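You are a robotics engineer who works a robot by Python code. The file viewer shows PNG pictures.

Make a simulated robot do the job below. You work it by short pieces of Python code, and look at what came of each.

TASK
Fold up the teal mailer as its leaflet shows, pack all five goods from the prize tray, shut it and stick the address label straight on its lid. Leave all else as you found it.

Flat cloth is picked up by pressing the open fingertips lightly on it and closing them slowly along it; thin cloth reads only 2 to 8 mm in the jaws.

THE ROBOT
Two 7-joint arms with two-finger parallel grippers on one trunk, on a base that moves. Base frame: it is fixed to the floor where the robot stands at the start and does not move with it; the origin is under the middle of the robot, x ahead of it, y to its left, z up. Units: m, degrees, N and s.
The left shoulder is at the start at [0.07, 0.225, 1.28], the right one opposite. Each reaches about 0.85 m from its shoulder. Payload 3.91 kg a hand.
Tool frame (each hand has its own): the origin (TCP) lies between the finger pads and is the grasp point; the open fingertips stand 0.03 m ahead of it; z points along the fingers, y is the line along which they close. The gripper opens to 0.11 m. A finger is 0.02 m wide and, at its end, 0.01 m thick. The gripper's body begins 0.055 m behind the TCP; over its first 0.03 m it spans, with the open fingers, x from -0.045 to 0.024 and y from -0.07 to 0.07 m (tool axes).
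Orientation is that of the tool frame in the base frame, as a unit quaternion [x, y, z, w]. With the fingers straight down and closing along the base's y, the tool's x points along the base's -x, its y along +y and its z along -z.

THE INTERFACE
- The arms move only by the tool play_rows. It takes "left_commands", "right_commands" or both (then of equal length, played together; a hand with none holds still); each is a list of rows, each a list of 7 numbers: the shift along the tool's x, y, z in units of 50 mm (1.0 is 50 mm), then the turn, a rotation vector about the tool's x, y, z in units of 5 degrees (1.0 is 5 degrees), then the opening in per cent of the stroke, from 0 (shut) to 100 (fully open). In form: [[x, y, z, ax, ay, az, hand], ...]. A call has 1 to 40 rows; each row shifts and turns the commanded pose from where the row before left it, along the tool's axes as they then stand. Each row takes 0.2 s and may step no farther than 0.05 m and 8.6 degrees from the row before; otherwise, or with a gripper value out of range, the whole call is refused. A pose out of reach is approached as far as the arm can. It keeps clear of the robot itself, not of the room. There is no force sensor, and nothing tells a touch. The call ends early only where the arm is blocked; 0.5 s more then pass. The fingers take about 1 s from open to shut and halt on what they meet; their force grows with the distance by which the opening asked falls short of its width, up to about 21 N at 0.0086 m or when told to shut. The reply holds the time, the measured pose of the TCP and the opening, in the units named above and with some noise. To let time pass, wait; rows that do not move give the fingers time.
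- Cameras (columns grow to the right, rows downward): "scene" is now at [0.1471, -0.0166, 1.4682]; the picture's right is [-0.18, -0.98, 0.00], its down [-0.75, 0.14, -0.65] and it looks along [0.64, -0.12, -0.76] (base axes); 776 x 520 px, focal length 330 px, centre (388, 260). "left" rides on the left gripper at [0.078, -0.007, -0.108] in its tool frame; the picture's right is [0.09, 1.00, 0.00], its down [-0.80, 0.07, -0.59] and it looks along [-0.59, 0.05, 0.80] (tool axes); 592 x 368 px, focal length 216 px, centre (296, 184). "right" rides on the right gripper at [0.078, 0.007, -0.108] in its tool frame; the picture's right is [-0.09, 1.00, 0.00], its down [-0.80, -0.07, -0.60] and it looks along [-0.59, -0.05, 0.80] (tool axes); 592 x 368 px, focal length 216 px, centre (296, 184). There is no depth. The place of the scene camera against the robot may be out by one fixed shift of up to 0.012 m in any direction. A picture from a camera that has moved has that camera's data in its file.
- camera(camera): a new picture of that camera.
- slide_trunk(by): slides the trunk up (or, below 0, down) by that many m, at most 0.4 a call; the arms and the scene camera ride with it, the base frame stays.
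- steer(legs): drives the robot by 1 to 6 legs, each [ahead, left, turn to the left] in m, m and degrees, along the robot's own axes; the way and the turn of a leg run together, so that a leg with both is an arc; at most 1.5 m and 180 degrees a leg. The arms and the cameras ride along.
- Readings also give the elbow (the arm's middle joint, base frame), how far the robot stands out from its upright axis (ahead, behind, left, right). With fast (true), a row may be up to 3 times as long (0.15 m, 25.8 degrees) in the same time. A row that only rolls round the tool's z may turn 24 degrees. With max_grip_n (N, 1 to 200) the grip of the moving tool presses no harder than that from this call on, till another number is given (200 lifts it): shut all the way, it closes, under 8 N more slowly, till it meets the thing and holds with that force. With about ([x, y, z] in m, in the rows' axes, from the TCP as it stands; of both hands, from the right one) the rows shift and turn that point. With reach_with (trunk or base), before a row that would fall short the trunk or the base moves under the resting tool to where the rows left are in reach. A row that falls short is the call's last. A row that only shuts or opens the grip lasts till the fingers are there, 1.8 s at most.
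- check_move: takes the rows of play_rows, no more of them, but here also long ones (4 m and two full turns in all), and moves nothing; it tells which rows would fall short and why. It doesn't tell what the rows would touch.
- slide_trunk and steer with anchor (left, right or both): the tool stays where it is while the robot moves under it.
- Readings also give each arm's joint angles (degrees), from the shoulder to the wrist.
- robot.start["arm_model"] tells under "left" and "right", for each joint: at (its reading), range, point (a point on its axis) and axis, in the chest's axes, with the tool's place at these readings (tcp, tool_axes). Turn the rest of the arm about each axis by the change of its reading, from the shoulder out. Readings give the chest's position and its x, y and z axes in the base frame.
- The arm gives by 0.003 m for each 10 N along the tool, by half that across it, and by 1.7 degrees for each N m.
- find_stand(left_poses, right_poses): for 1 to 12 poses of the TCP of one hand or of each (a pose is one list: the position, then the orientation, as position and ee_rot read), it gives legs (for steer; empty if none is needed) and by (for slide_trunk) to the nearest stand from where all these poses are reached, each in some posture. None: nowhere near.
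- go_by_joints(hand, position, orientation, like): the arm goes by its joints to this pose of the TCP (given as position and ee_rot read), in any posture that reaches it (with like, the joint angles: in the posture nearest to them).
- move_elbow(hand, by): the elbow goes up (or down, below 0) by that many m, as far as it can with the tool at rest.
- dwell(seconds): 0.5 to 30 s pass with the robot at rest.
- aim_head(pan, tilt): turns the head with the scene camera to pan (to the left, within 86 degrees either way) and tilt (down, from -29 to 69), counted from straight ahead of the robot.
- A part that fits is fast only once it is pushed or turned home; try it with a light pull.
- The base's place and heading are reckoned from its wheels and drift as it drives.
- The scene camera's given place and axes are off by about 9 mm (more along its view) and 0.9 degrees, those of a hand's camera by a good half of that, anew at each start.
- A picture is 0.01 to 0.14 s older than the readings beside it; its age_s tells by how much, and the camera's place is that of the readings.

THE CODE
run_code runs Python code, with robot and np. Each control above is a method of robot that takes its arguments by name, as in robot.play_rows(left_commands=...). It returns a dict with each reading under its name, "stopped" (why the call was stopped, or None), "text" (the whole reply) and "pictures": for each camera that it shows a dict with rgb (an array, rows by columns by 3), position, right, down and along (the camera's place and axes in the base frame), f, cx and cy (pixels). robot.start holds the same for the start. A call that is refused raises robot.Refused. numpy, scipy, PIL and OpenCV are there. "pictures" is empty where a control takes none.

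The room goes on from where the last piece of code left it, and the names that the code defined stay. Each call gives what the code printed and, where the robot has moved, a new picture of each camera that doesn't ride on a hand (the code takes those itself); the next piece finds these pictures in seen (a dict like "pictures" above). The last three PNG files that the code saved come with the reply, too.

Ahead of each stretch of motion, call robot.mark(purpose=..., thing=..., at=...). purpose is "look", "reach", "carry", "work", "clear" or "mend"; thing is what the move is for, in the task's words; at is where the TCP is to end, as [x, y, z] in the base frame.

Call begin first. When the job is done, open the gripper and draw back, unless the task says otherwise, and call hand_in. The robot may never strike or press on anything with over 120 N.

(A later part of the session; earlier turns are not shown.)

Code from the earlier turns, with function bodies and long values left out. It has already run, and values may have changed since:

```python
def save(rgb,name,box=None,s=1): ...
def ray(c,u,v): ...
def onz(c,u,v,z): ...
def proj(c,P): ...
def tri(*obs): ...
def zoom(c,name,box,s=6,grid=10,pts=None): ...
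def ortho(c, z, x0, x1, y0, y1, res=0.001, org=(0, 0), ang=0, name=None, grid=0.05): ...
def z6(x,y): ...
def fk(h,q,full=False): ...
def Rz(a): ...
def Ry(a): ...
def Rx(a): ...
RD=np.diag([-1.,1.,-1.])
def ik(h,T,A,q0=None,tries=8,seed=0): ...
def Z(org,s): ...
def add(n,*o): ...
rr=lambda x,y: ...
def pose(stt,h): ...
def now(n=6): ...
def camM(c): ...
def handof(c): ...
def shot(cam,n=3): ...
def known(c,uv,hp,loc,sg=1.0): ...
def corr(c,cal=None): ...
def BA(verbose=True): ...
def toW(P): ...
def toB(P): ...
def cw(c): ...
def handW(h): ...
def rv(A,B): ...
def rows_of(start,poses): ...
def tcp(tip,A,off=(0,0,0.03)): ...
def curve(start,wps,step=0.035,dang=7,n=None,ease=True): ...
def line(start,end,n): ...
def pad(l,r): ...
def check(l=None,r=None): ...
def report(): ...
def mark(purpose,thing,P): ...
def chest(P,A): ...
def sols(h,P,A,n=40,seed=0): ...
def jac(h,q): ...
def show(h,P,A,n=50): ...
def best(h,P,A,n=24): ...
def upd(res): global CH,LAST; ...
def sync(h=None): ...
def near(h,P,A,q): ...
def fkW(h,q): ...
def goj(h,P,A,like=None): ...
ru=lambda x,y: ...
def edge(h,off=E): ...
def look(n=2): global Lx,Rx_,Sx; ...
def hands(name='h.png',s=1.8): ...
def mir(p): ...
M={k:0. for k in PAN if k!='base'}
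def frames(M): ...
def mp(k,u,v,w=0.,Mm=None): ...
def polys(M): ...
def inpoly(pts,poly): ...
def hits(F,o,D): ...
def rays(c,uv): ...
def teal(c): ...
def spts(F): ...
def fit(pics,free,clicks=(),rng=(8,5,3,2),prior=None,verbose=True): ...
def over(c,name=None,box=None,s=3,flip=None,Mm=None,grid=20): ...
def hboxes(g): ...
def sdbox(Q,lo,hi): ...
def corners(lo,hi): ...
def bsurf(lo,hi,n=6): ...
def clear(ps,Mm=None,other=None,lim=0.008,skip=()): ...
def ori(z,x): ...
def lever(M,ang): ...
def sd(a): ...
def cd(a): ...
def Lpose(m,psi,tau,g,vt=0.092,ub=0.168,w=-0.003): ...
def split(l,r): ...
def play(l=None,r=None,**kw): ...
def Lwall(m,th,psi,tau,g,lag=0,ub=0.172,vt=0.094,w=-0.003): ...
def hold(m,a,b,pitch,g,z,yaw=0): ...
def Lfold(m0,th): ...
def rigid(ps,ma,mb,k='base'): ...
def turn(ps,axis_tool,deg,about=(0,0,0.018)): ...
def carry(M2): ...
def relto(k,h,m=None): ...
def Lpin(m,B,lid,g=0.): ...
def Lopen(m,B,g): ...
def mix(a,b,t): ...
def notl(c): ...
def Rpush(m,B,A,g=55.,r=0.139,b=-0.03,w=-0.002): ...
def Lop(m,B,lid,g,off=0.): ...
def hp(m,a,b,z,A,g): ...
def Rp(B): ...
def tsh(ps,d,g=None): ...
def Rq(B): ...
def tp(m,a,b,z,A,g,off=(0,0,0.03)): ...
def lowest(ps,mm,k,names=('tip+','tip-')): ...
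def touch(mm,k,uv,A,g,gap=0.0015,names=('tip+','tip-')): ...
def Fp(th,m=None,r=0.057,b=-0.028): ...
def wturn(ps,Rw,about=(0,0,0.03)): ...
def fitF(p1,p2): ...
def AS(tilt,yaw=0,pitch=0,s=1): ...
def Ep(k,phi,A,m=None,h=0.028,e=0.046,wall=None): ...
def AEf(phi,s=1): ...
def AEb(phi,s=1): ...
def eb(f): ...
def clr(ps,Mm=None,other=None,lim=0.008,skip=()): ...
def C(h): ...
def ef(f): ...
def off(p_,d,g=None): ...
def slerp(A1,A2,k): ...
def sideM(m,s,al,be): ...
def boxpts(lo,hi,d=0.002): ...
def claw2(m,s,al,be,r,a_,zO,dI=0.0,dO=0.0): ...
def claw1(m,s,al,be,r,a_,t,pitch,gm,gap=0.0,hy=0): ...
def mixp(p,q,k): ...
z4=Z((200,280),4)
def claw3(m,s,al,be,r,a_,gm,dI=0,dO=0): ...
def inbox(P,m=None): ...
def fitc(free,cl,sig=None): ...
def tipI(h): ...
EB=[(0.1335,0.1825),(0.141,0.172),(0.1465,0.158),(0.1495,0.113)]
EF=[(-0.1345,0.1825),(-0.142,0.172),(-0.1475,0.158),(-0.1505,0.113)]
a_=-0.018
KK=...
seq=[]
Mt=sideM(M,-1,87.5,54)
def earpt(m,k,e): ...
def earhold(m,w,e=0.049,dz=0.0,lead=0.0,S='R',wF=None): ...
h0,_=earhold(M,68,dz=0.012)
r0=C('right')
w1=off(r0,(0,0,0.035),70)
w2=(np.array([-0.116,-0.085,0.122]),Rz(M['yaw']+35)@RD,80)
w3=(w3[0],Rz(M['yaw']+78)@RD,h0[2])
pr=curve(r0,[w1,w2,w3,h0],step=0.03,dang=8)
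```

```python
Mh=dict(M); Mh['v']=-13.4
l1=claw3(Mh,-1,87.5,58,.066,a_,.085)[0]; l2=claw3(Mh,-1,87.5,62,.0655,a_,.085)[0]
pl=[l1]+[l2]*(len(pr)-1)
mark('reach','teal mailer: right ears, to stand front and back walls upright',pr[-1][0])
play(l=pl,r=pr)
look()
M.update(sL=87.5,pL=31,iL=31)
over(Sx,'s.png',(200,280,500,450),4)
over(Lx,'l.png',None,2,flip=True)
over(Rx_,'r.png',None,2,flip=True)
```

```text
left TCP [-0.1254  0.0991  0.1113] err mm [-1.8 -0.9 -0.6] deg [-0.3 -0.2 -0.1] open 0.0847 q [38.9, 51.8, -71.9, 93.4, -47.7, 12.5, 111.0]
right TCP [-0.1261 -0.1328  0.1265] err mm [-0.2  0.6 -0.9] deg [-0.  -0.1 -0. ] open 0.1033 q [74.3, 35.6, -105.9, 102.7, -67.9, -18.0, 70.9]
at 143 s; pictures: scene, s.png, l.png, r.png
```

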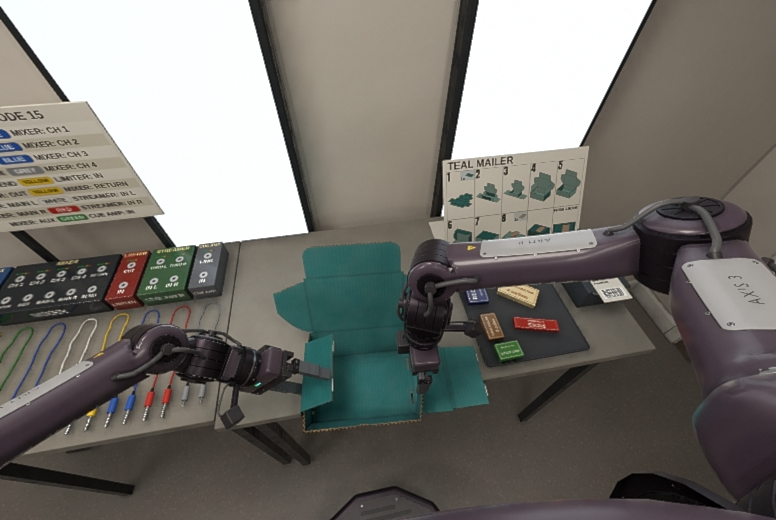

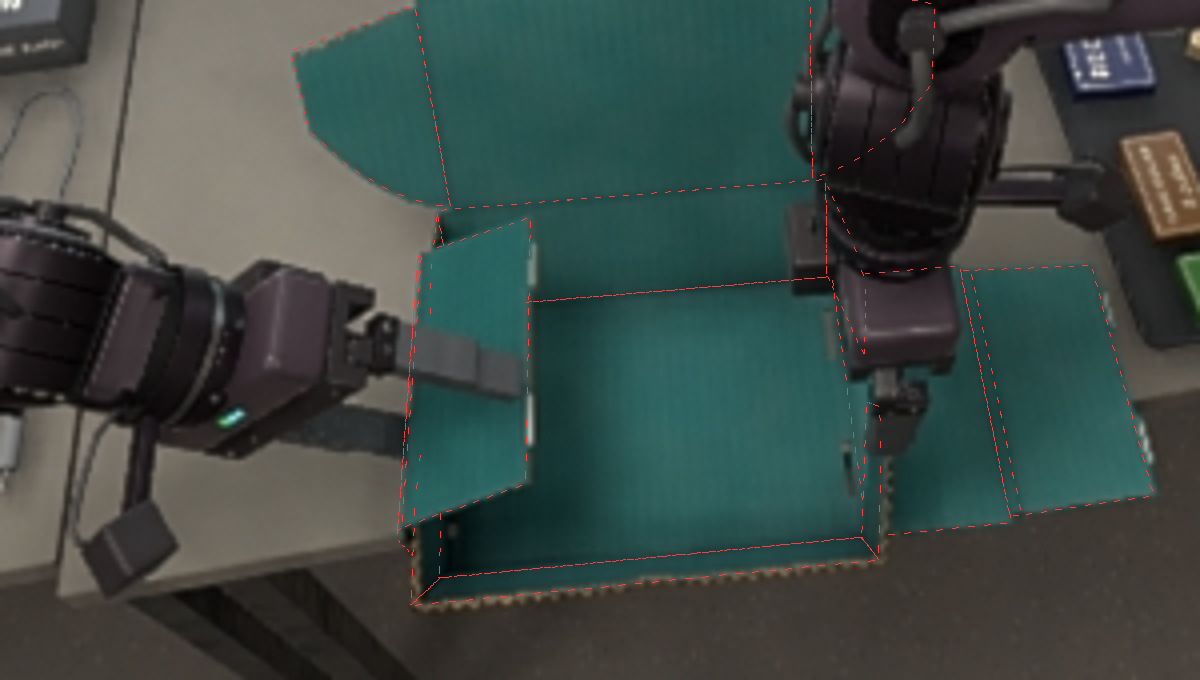

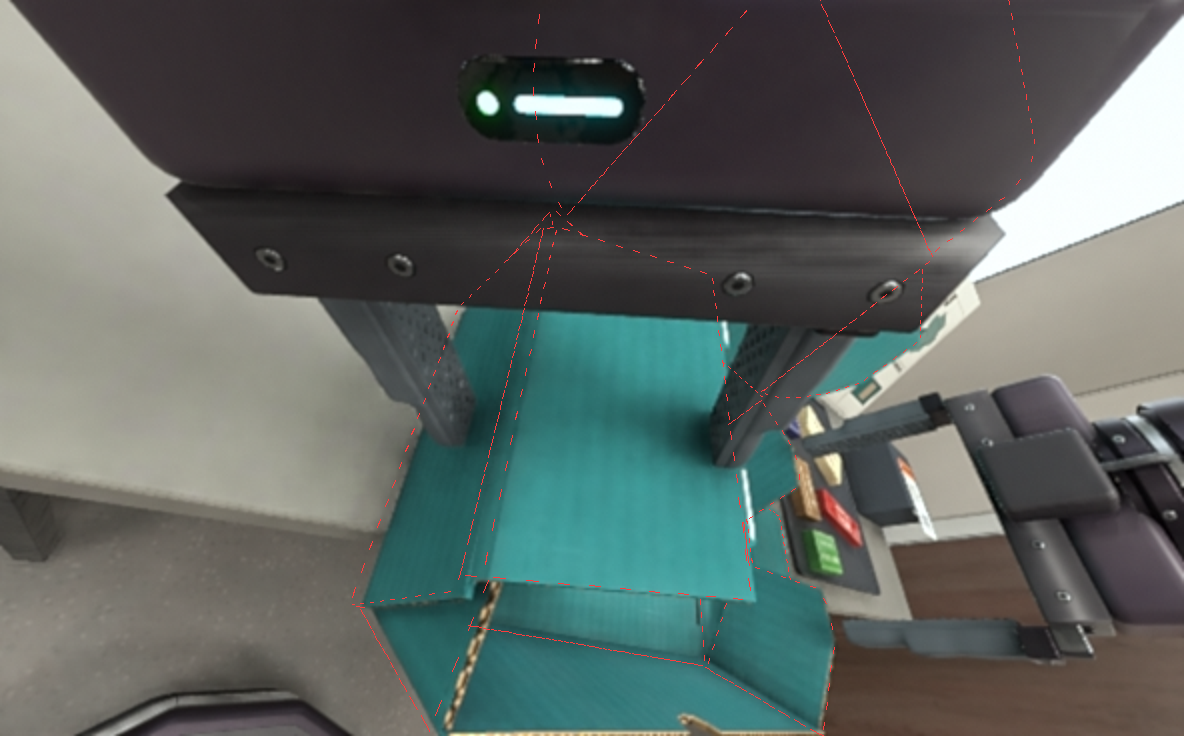

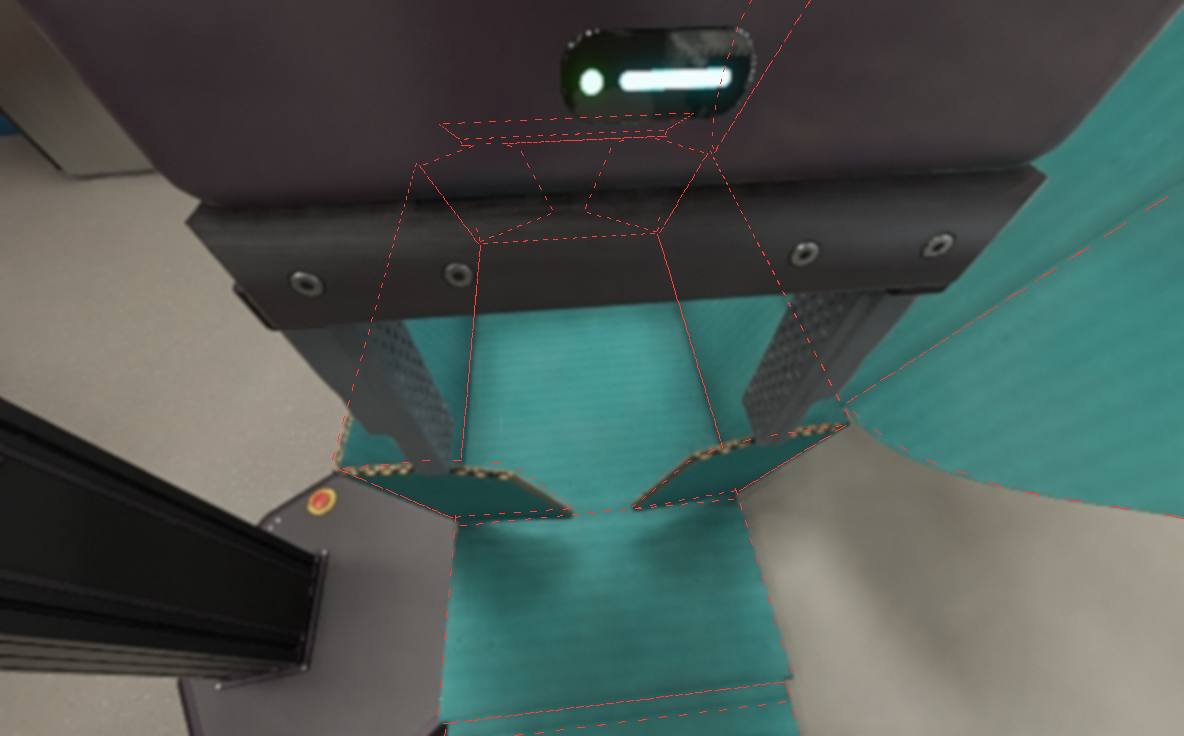

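```python
zoom(Rx_,'z.png',(130,80,440,180),4) if False else None
cl=[(Lx,ru(752,600),'iL',(-0.068,0.2775)),(Lx,ru(473,598),'sL',(-0.075,0.196)),(Lx,ru(366,605),'base',(-0.075,0.1165)),
(Sx,z4(531,217),'iL',(0.068,0.2775)),(Sx,z4(528,483),'iL',(-0.068,0.2775)),(Sx,z4(413,606),'eFL',(-0.1505,0.113)),(Sx,z4(884,562),'eFR',(-0.1505,-0.113)),
(Sx,z4(1155,493),'iR',(-0.068,-0.2775)),(Sx,z4(1094,265),'iR',(0.068,-0.2775)),(Sx,z4(292,55),'fL',(0.267,0.174)),
(Rx_,ru(571,515),'eFR',(-0.079,-0.1825)),(Rx_,ru(513,476),'eFR',(-0.1345,-0.1825)),(Rx_,ru(340,470),'eFR',(-0.1505,-0.113)),
(Rx_,ru(634,509),'eBR',(0.078,-0.1825)),(Rx_,ru(694,457),'eBR',(0.1335,-0.1825)),(Rx_,ru(849,425),'eBR',(0.1495,-0.113)),
(Rx_,ru(439,724),'sR',(-0.075,-0.196)),(Rx_,ru(793,678),'sR',(0.075,-0.196)),
(Lx,ru(825,591),'eFR',(-0.1345,-0.1825))]
fitc(['u','v','yaw','sL','bL','B','F','eFR','eBR'],cl)
tipI('left')
for k_ in ('eFR','eBR'): print(k_,np.round(earpt(M,k_,0.049),4))
P_,A_=handW('right')[:2]
for s_ in(1,-1): print(np.round(P_+A_@np.array([0,s_*0.0566,0.03]),4))
over(Rx_,'r.png',None,2,flip=True)
```

```text
{'u': -115.0, 'v': -13.7, 'yaw': -4.7, 'sL': 89.4, 'bL': 61.2, 'B': 68.6, 'F': 67.8, 'eFR': 79.2, 'eBR': 80.2} res [[-1.5, -0.9], [1.7, 2.2], [6.6, -0.3], [1.9, 0.2], [2.1, 0.1], [0.2, 0.1], [-0.7, -0.8], [-0.1, -0.2], [-0.5, -0.5], [-0.5, -0.4], [-2.5, -0.6], [-0.0, 0.2], [1.5, -1.1], [1.5, -0.1], [-0.7, 0.0], [0.6, -0.4], [-0.4, -2.1], [-2.3, -2.1], [0.6, -0.3]]
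I: r 0.0633 off 0.0033   O: z 0.0579 off 0.0024
eFR [-0.1822 -0.1308  0.0859]
eBR [-0.0696 -0.1393  0.0847]
[-0.1825 -0.1279  0.0964]
[-0.0697 -0.1377  0.0966]
at 143 s; pictures: r.png
```

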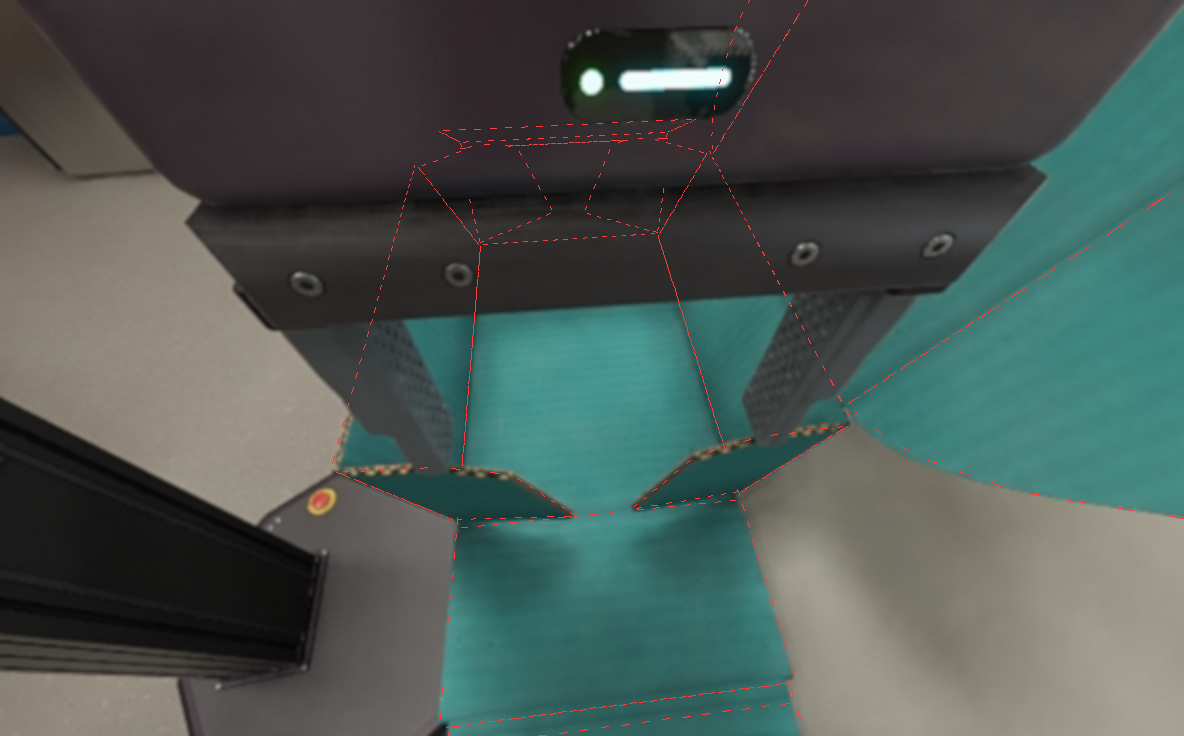

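```python
ws=[68,68,70.5,73.5,77,80.5,84,86,87]
dzs=[0.004,-0.001,-0.0015,-0.0015,-0.0015,-0.0012,-0.001,-0.0005,0]
hs=[earhold(M,w,dz=d)[0] for w,d in zip(ws,dzs)]
gs=[h[2] for h in hs]; gs=[gs[0],gs[0]]+gs[3:]+[gs[-1]]
gs[0]=gs[1]=C('right')[2]; gs[-3]=gs[-1]
pr=[(h[0],h[1],g) for h,g in zip(hs,gs)]
for p_ in pr: print(np.round(p_[0],4),round(p_[2]*1.1,1))
mark('work','teal mailer: stand front and back walls upright',pr[-1][0])
play(r=pr)
look()
Mt=dict(M); Mt.update(B=87,F=87)
over(Sx,'s.png',(200,280,500,450),4,Mm=Mt)
over(Lx,'l.png',None,2,flip=True,Mm=Mt)
over(Rx_,'r.png',None,2,flip=True,Mm=Mt)
```

```text
[-0.1253 -0.1351  0.1194] 103.2
[-0.1253 -0.1351  0.1144] 103.2
[-0.1253 -0.1351  0.1131] 87.6
[-0.1252 -0.1351  0.1121] 77.7
[-0.1252 -0.1351  0.1106] 68.2
[-0.1252 -0.1351  0.1091] 58.8
[-0.1251 -0.1351  0.1072] 51.1
[-0.1251 -0.1351  0.1064] 51.1
[-0.1251 -0.1351  0.1062] 51.1
left TCP [-0.1257  0.0992  0.1114] err mm [-2.  -0.8 -0.6] deg [-0.3 -0.2 -0.1] open 0.0847 q [38.9, 51.8, -72.0, 93.3, -47.7, 12.6, 110.9]
right TCP [-0.1248 -0.1337  0.1096] err mm [0.3 1.4 3.3] deg [-0.   0.  -0.2] open 0.0505 q [72.4, 34.6, -106.7, 99.7, -65.8, -18.8, 68.7]
at 145 s; pictures: scene, s.png, l.png, r.png
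```

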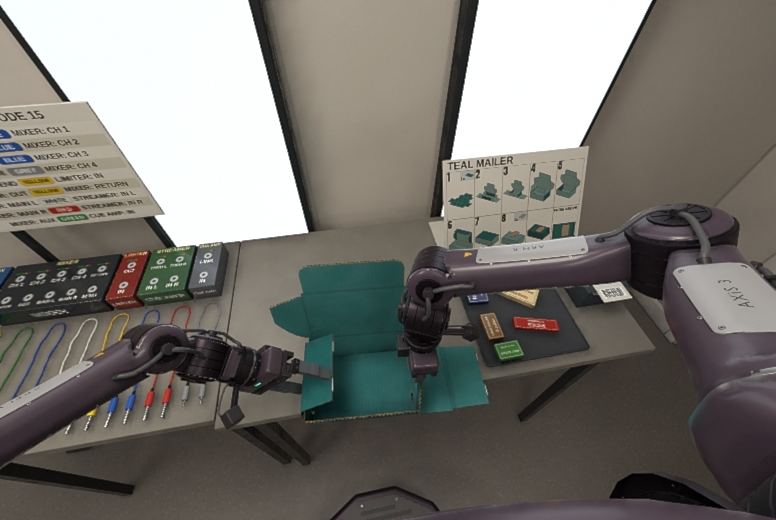

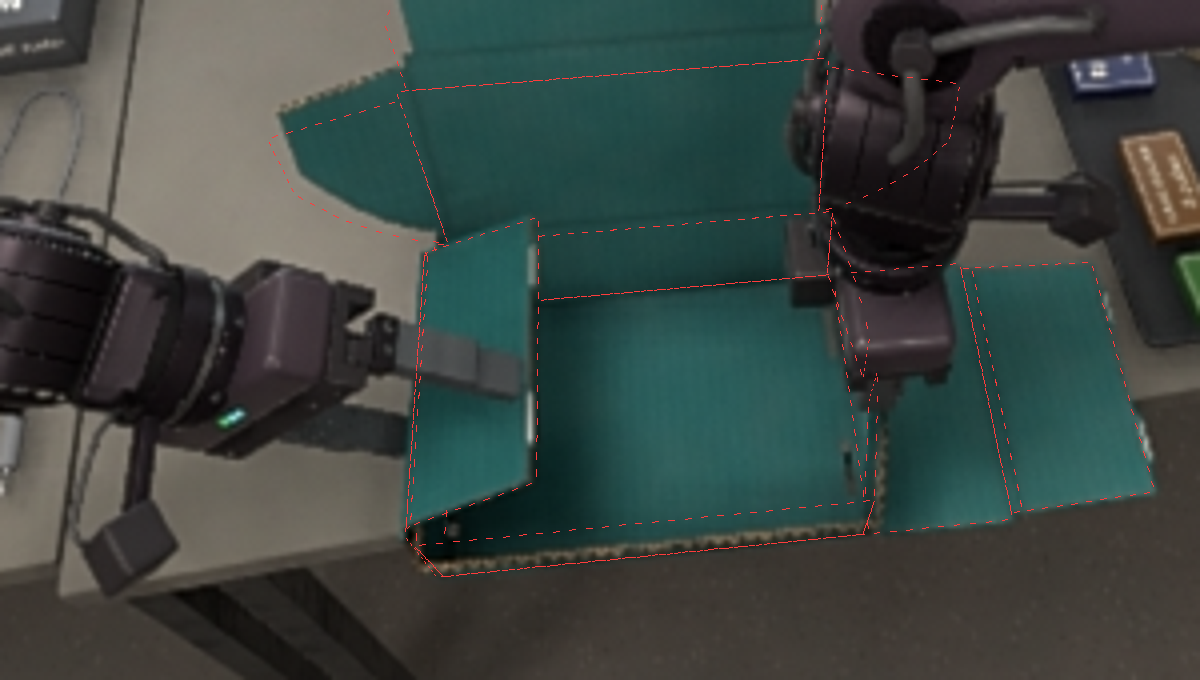

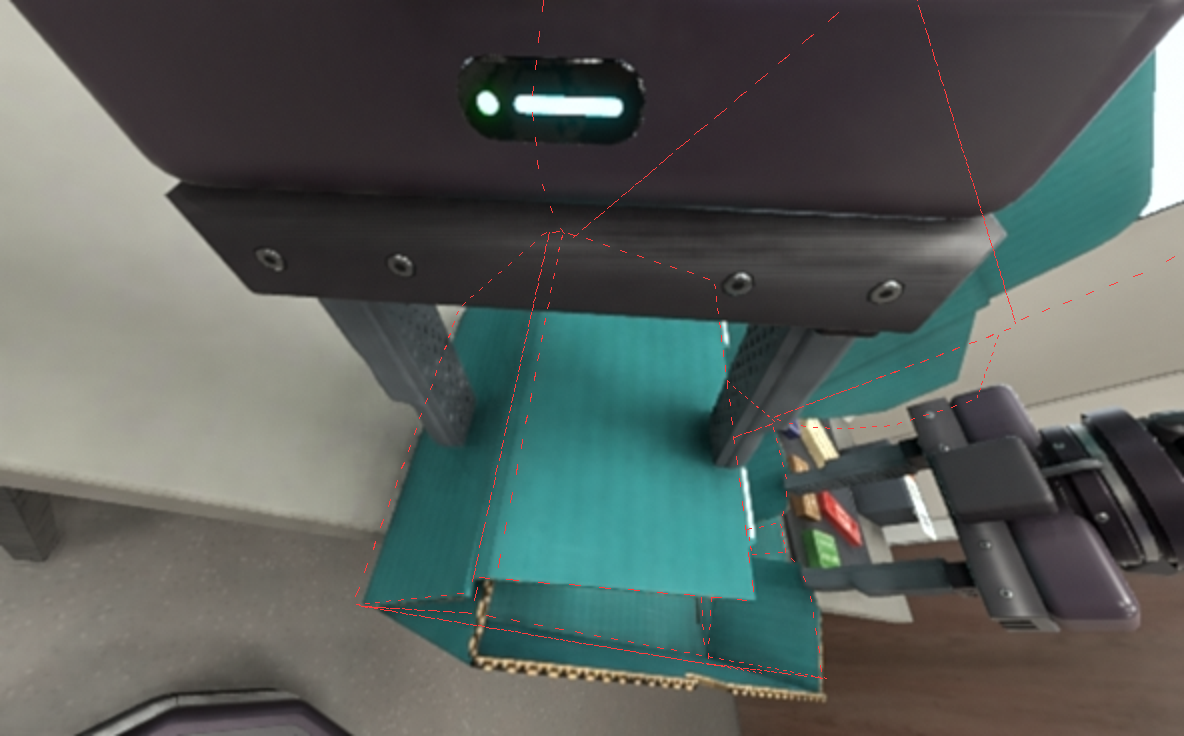

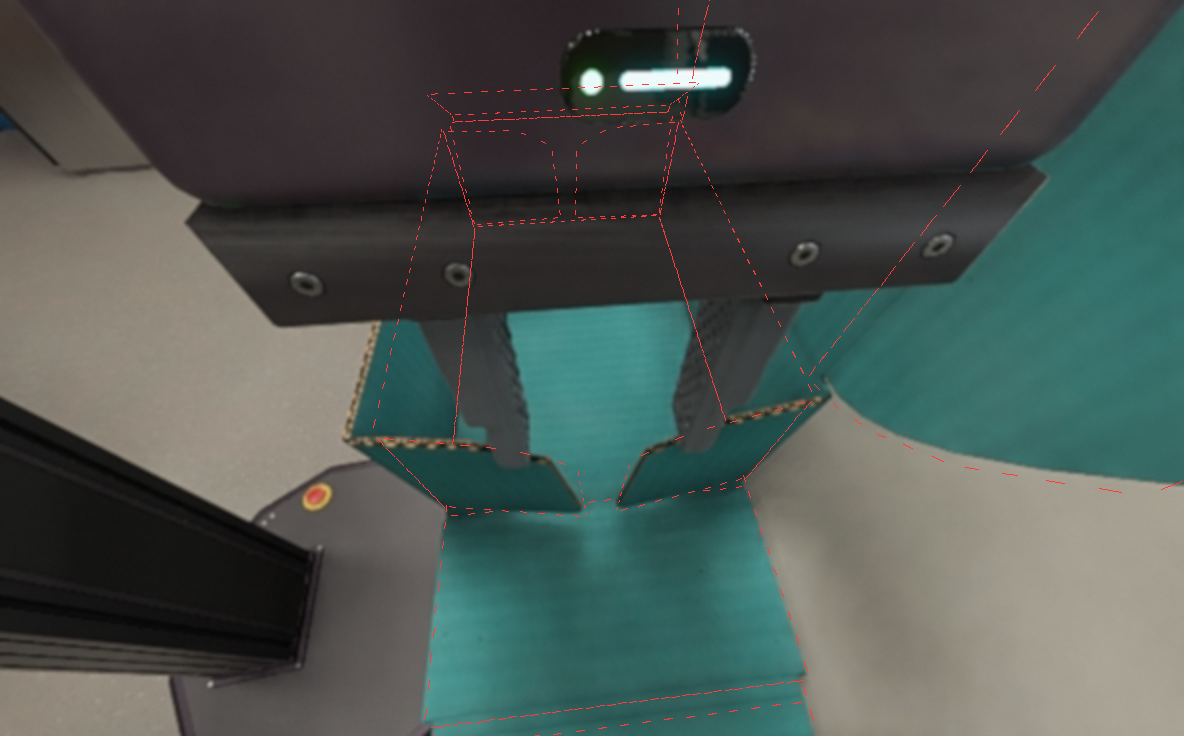

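```python
h=C('right')
pr=[off(h,(0,0,-0.002),44/1.1),off(h,(0,0,-0.004),39/1.1),off(h,(0,0,-0.0058),35/1.1),off(h,(0,0,-0.0065),35/1.1)]
play(r=pr)
look()
Mt=dict(M); Mt.update(B=87,F=87)
over(Sx,'s.png',(200,280,500,450),4,Mm=Mt)
over(Lx,'l.png',None,2,flip=True,Mm=Mt)
over(Rx_,'r.png',None,2,flip=True,Mm=Mt)
```

```text
left TCP [-0.126   0.0992  0.1114] err mm [-2.3 -0.7 -0.5] deg [-0.3 -0.2 -0.2] open 0.0848 q [38.9, 51.5, -72.1, 92.8, -47.7, 12.7, 110.7]
right TCP [-0.1248 -0.1351  0.103 ] err mm [ 0.3 -0.   3.3] deg [-0.1  0.3 -0.2] open 0.0334 q [72.3, 33.9, -107.9, 98.3, -64.4, -18.3, 68.0]
at 146 s; pictures: scene, s.png, l.png, r.png
```

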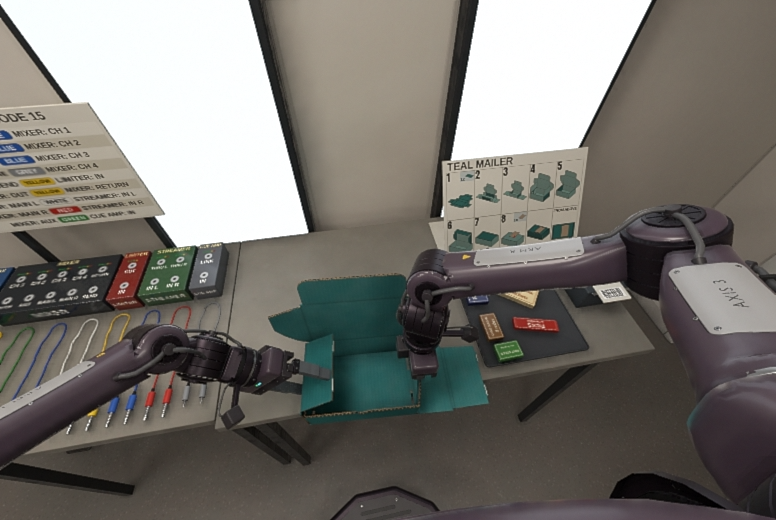

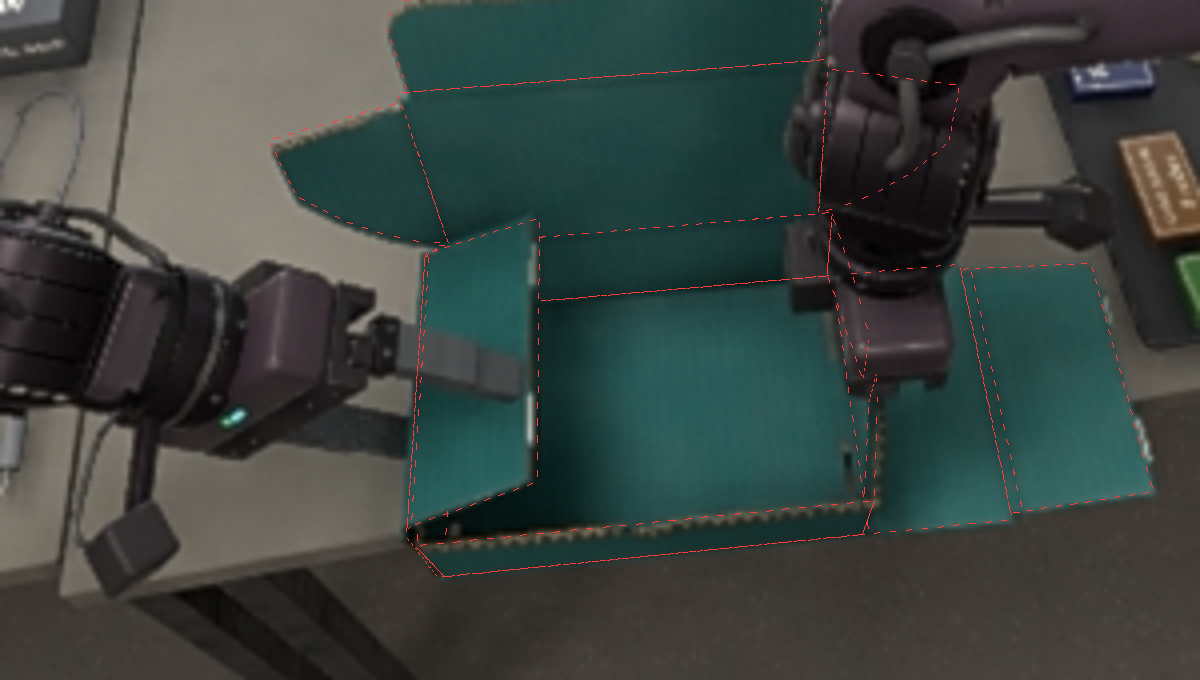

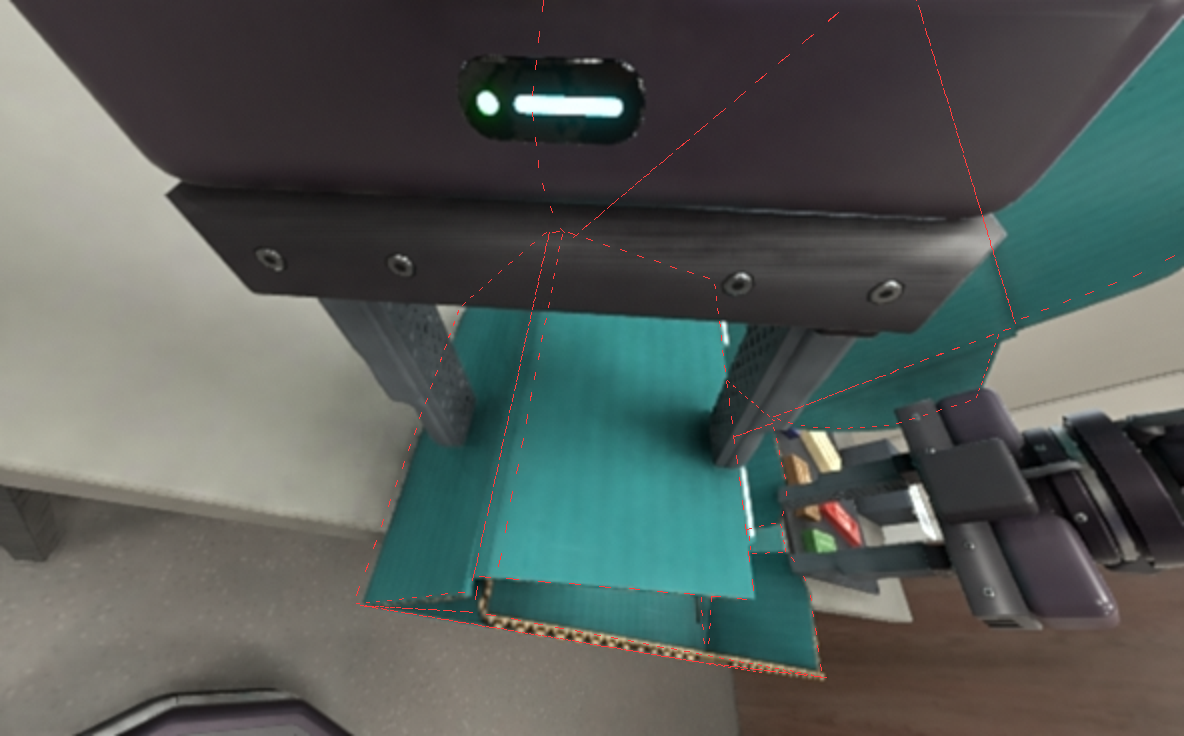

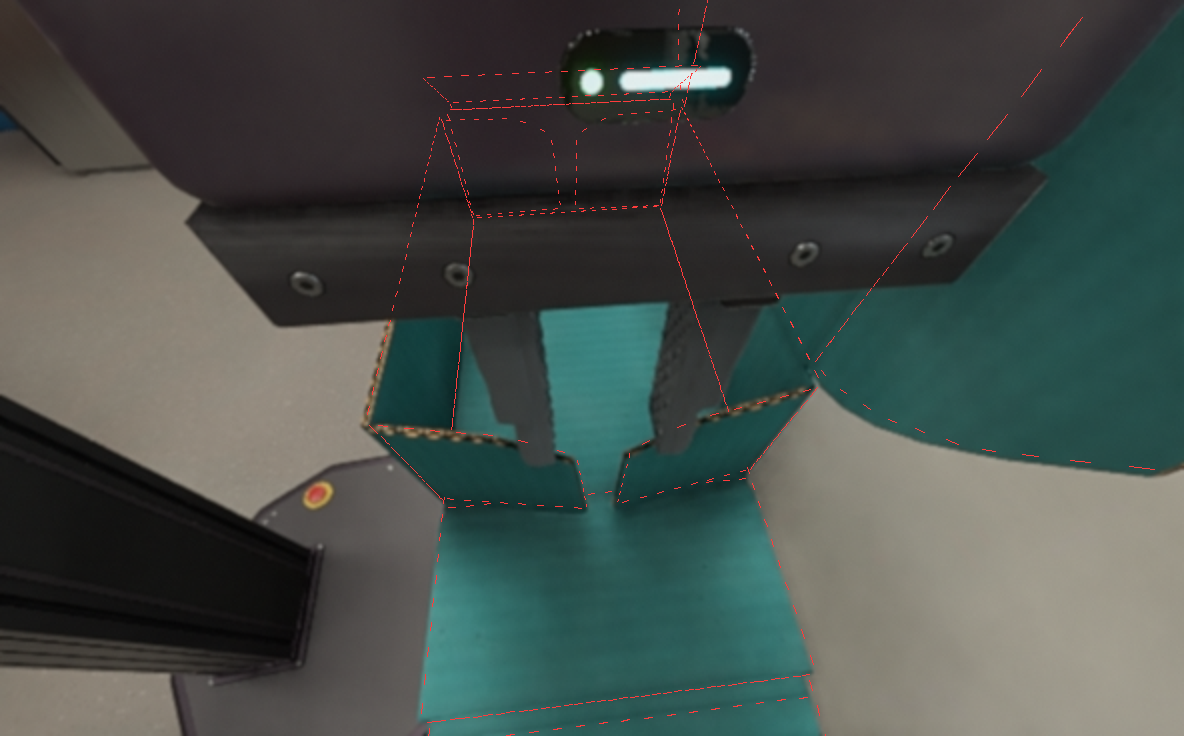

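```python
M.update(B=87,F=87)
KK=[(88.5,71,.064,a_,.082),(88.5,80,.064,a_,.079),(88.5,89,.063,a_,.076),(89,98,.062,a_,.072),(89,107,.060,a_,.067),(89,116,.058,a_,.062)]
seq=[]
for k_ in KK:
    p_,mm,t_,z_O=claw3(M,-1,*k_); seq.append(p_); print(k_[:3],round(t_),round(z_O,3),np.round(p_[0],4),[o for o in clear(p_,mm,C('right')) if o[0][:3] not in('tip',)])
gs=[p_[2] for p_ in seq]; gs=gs[1:]+gs[-1:]
seq=[(p_[0],p_[1],g_) for p_,g_ in zip(seq,gs)]
mark('work','teal mailer: roll left inner wall over',seq[-1][0])
play(l=seq)
look()
Mt=sideM(M,-1,89,116)
over(Sx,'s.png',(200,280,500,450),4,Mm=Mt)
over(Lx,'l.png',None,2,flip=True,Mm=Mt)
```

```text
(88.5, 71, 0.064) 39 0.057 [-0.1242  0.0936  0.1081] []
(88.5, 80, 0.064) 32 0.057 [-0.1246  0.0888  0.1054] []
(88.5, 89, 0.063) 27 0.054 [-0.1248  0.0861  0.1001] []
(89, 98, 0.062) 21 0.052 [-0.125   0.0831  0.0949] []
(89, 107, 0.06) 17 0.048 [-0.125   0.083   0.0888] [('fin+', 'sL', 8)]
(89, 116, 0.058) -15 0.076 [-0.1262  0.0688  0.0988] []
left TCP [-0.1285  0.0659  0.0994] err mm [-2.2 -2.9  0.6] deg [-0.3 -0.1  0.1] open 0.0616 q [68.3, 12.3, -104.7, 84.5, -83.6, -24.8, 161.9]
right TCP [-0.1241 -0.1378  0.1025] err mm [ 1.  -2.8  2.8] deg [-0.2  0.4 -0.1] open 0.0335 q [72.4, 34.1, -107.8, 98.7, -64.7, -18.4, 68.2]
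at 148 s; pictures: scene, s.png, l.png
```

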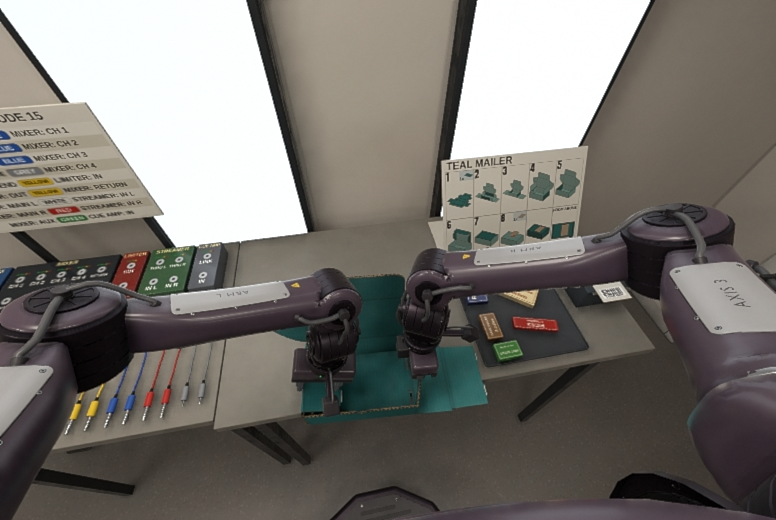

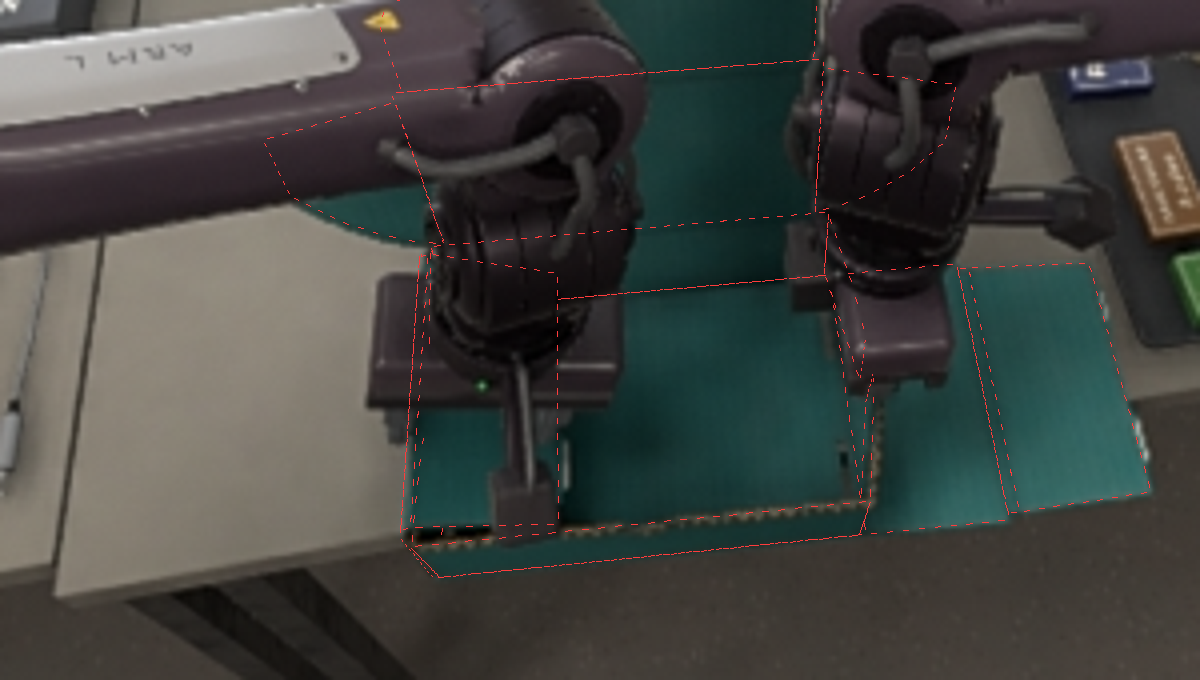

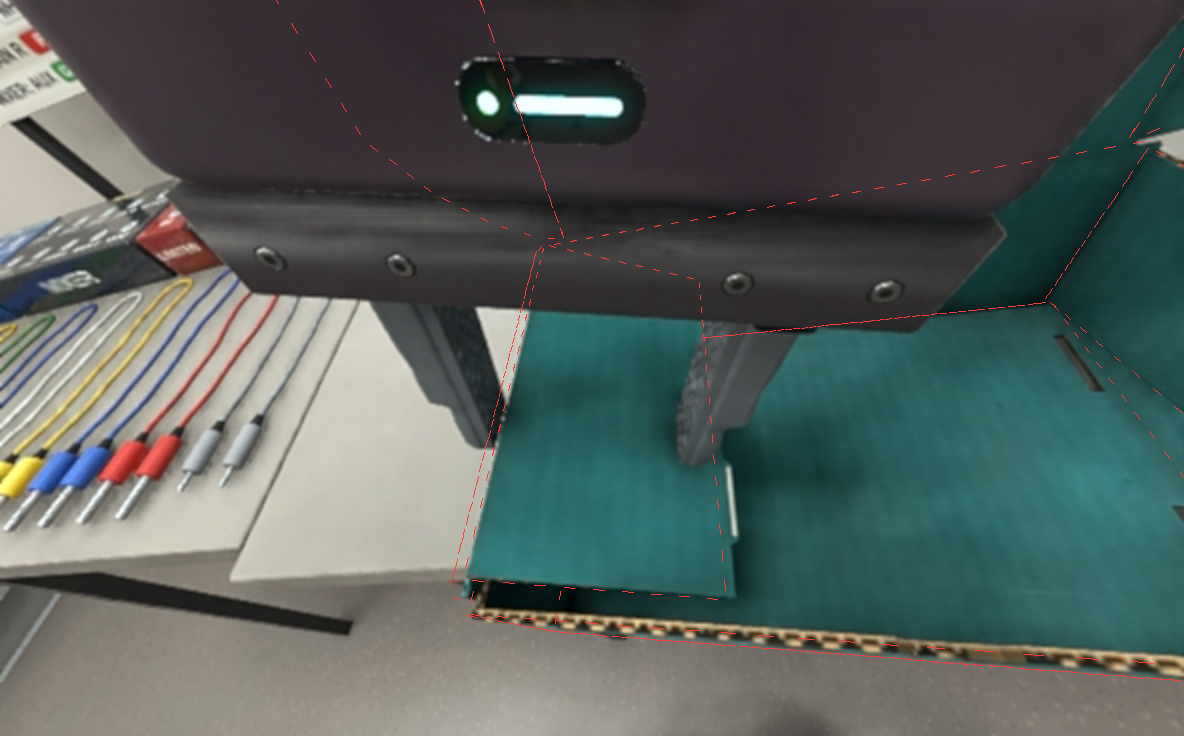

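```python
M.update(sL=90,pL=57,iL=57)
cl=[(Lx,ru(735,597),'iL',(-0.068,0.2775)),(Lx,ru(470,579),'iL',(-0.0715,0.2025)),(Lx,ru(478,612),'eFL',(-0.1505,0.113)),(Lx,ru(1048,302),'base',(0.075,-0.113)),
(Lx,ru(1157,146),'eBR',(0.1495,-0.113)),(Sx,z4(1151,494),'iR',(-0.068,-0.2775)),(Sx,z4(1090,265),'iR',(0.068,-0.2775)),(Sx,z4(877,503),'F',(-0.1535,-0.113)),(Sx,z4(415,548),'F',(-0.1535,0.113))]
fitc(['u','v','yaw','sL','bL','F'],cl)
tipI('left')
def claw4(m,s,al,be,r,a_,t,dO=0.0):
    S='L' if s<0 else 'R'; sg=-s; mm=sideM(m,s,al,be)
    PI=mp('i'+S,a_,sg*(0.2025+r),-0.0013,mm); A=Rz(m['yaw'])@AS(t,0,0,s); n=A[:,1]*s
    Q=np.array([mp('s'+S,a_,sg*(0.1165+z),-0.0013,mm) for z in np.linspace(0,0.0805,160)])
    ok=(Q-PI)@A[:,2]<=0.0005
    gm=((PI-Q[ok])@n).max()+dO
    return (PI-n*gm/2-A[:,2]*0.03,A,gm/0.0011),mm
KK=[(89,118,.057,a_,-8),(89,123,.057,a_,-1),(89,130,.056,a_,3),(89.5,138,.056,a_,4),(89.5,146,.055,a_,4),(90,154,.055,a_,3),(90,161,.0545,a_,2),(90,167,.054,a_,1)]
seq=[]
for k_ in KK:
    p_,mm=claw4(M,-1,*k_); seq.append(p_); print(k_[:3],np.round(p_[0],4),round(p_[2]*1.1,1),[o for o in clear(p_,mm,C('right')) if o[1][1:] not in('L',)])
print(C('left')[0],check(seq,None))
```

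```text
{'u': -114.8, 'v': -16.2, 'yaw': -4.7, 'sL': 88.7, 'bL': 115.3, 'F': 87.3} res [[-0.1, -0.4], [0.2, 0.4], [1.1, -0.3], [-0.3, -0.0], [-0.3, 0.4], [1.1, -0.8], [0.6, -0.8], [-0.4, -1.0], [0.1, -0.8]]
I: r 0.0588 off 0.0014   O: z 0.0765 off 0.0002
(89, 118, 0.057) [-0.1256  0.0719  0.0941] 60.7 []
(89, 123, 0.057) [-0.1252  0.0759  0.0861] 56.5 []
(89, 130, 0.056) [-0.1249  0.0797  0.0787] 51.0 [('tip+', 'eFL', 7)]
(89.5, 138, 0.056) [-0.1247  0.0823  0.0718] 45.9 [('tip+', 'eFL', 7)]
(89.5, 146, 0.055) [-0.1244  0.0855  0.0674] 39.4 [('tip+', 'eFL', 7)]
(90, 154, 0.055) [-0.1242  0.0878  0.0632] 33.0 [('tip+', 'eFL', 7), ('fin+', 'eFL', 8)]
(90, 161, 0.0545) [-0.124   0.0904  0.061 ] 26.7 [('tip+', 'eFL', 7), ('fin+', 'eFL', 7)]
(90, 167, 0.054) [-0.1238  0.0927  0.0597] 21.2 [('tip+', 'eFL', 7), ('fin+', 'eFL', 7)]
[-0.12622444  0.06878075  0.09880571] every row is in reach
at 148 s; pictures: scene
```

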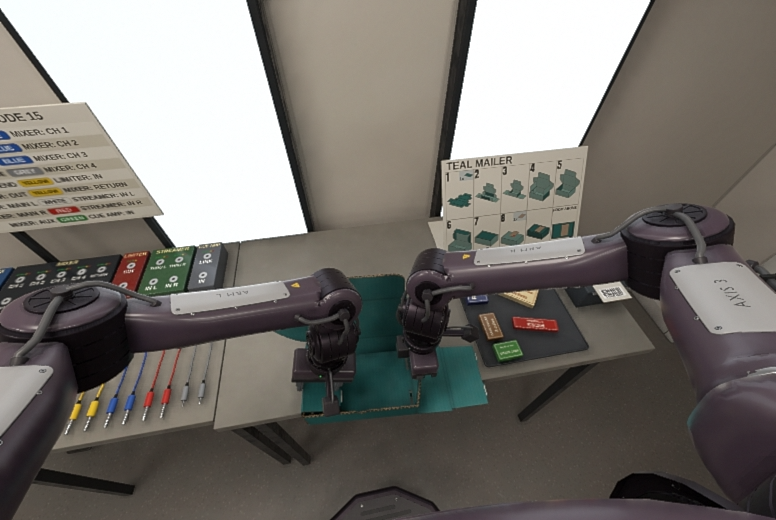

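```python
gs=[C('left')[2]]+[p_[2] for p_ in seq[2:]]+[seq[-1][2]]
gs[1]=(seq[1][2]+seq[2][2])/2
pl=[off((p_[0],p_[1],g_),(0.001,0.002,0)) for p_,g_ in zip(seq,gs)]
play(l=pl)
look()
Mt=sideM(M,-1,90,167)
over(Sx,'s.png',(200,280,500,450),4,Mm=Mt)
over(Lx,'l.png',None,2,flip=True,Mm=Mt)
hands()
```

```text
left TCP [-0.1253  0.0905  0.06  ] err mm [-2.4 -4.1  0.3] deg [-0.6 -0.2 -0. ] open 0.0218 q [66.3, 28.3, -107.1, 90.6, -59.7, -20.3, 144.2]
right TCP [-0.1241 -0.135   0.104 ] err mm [1.1 0.  4.3] deg [-0.2  0.3 -0.2] open 0.0331 q [72.5, 33.9, -107.7, 98.6, -64.9, -18.2, 68.3]
at 151 s; pictures: scene, s.png, l.png, h.png
```

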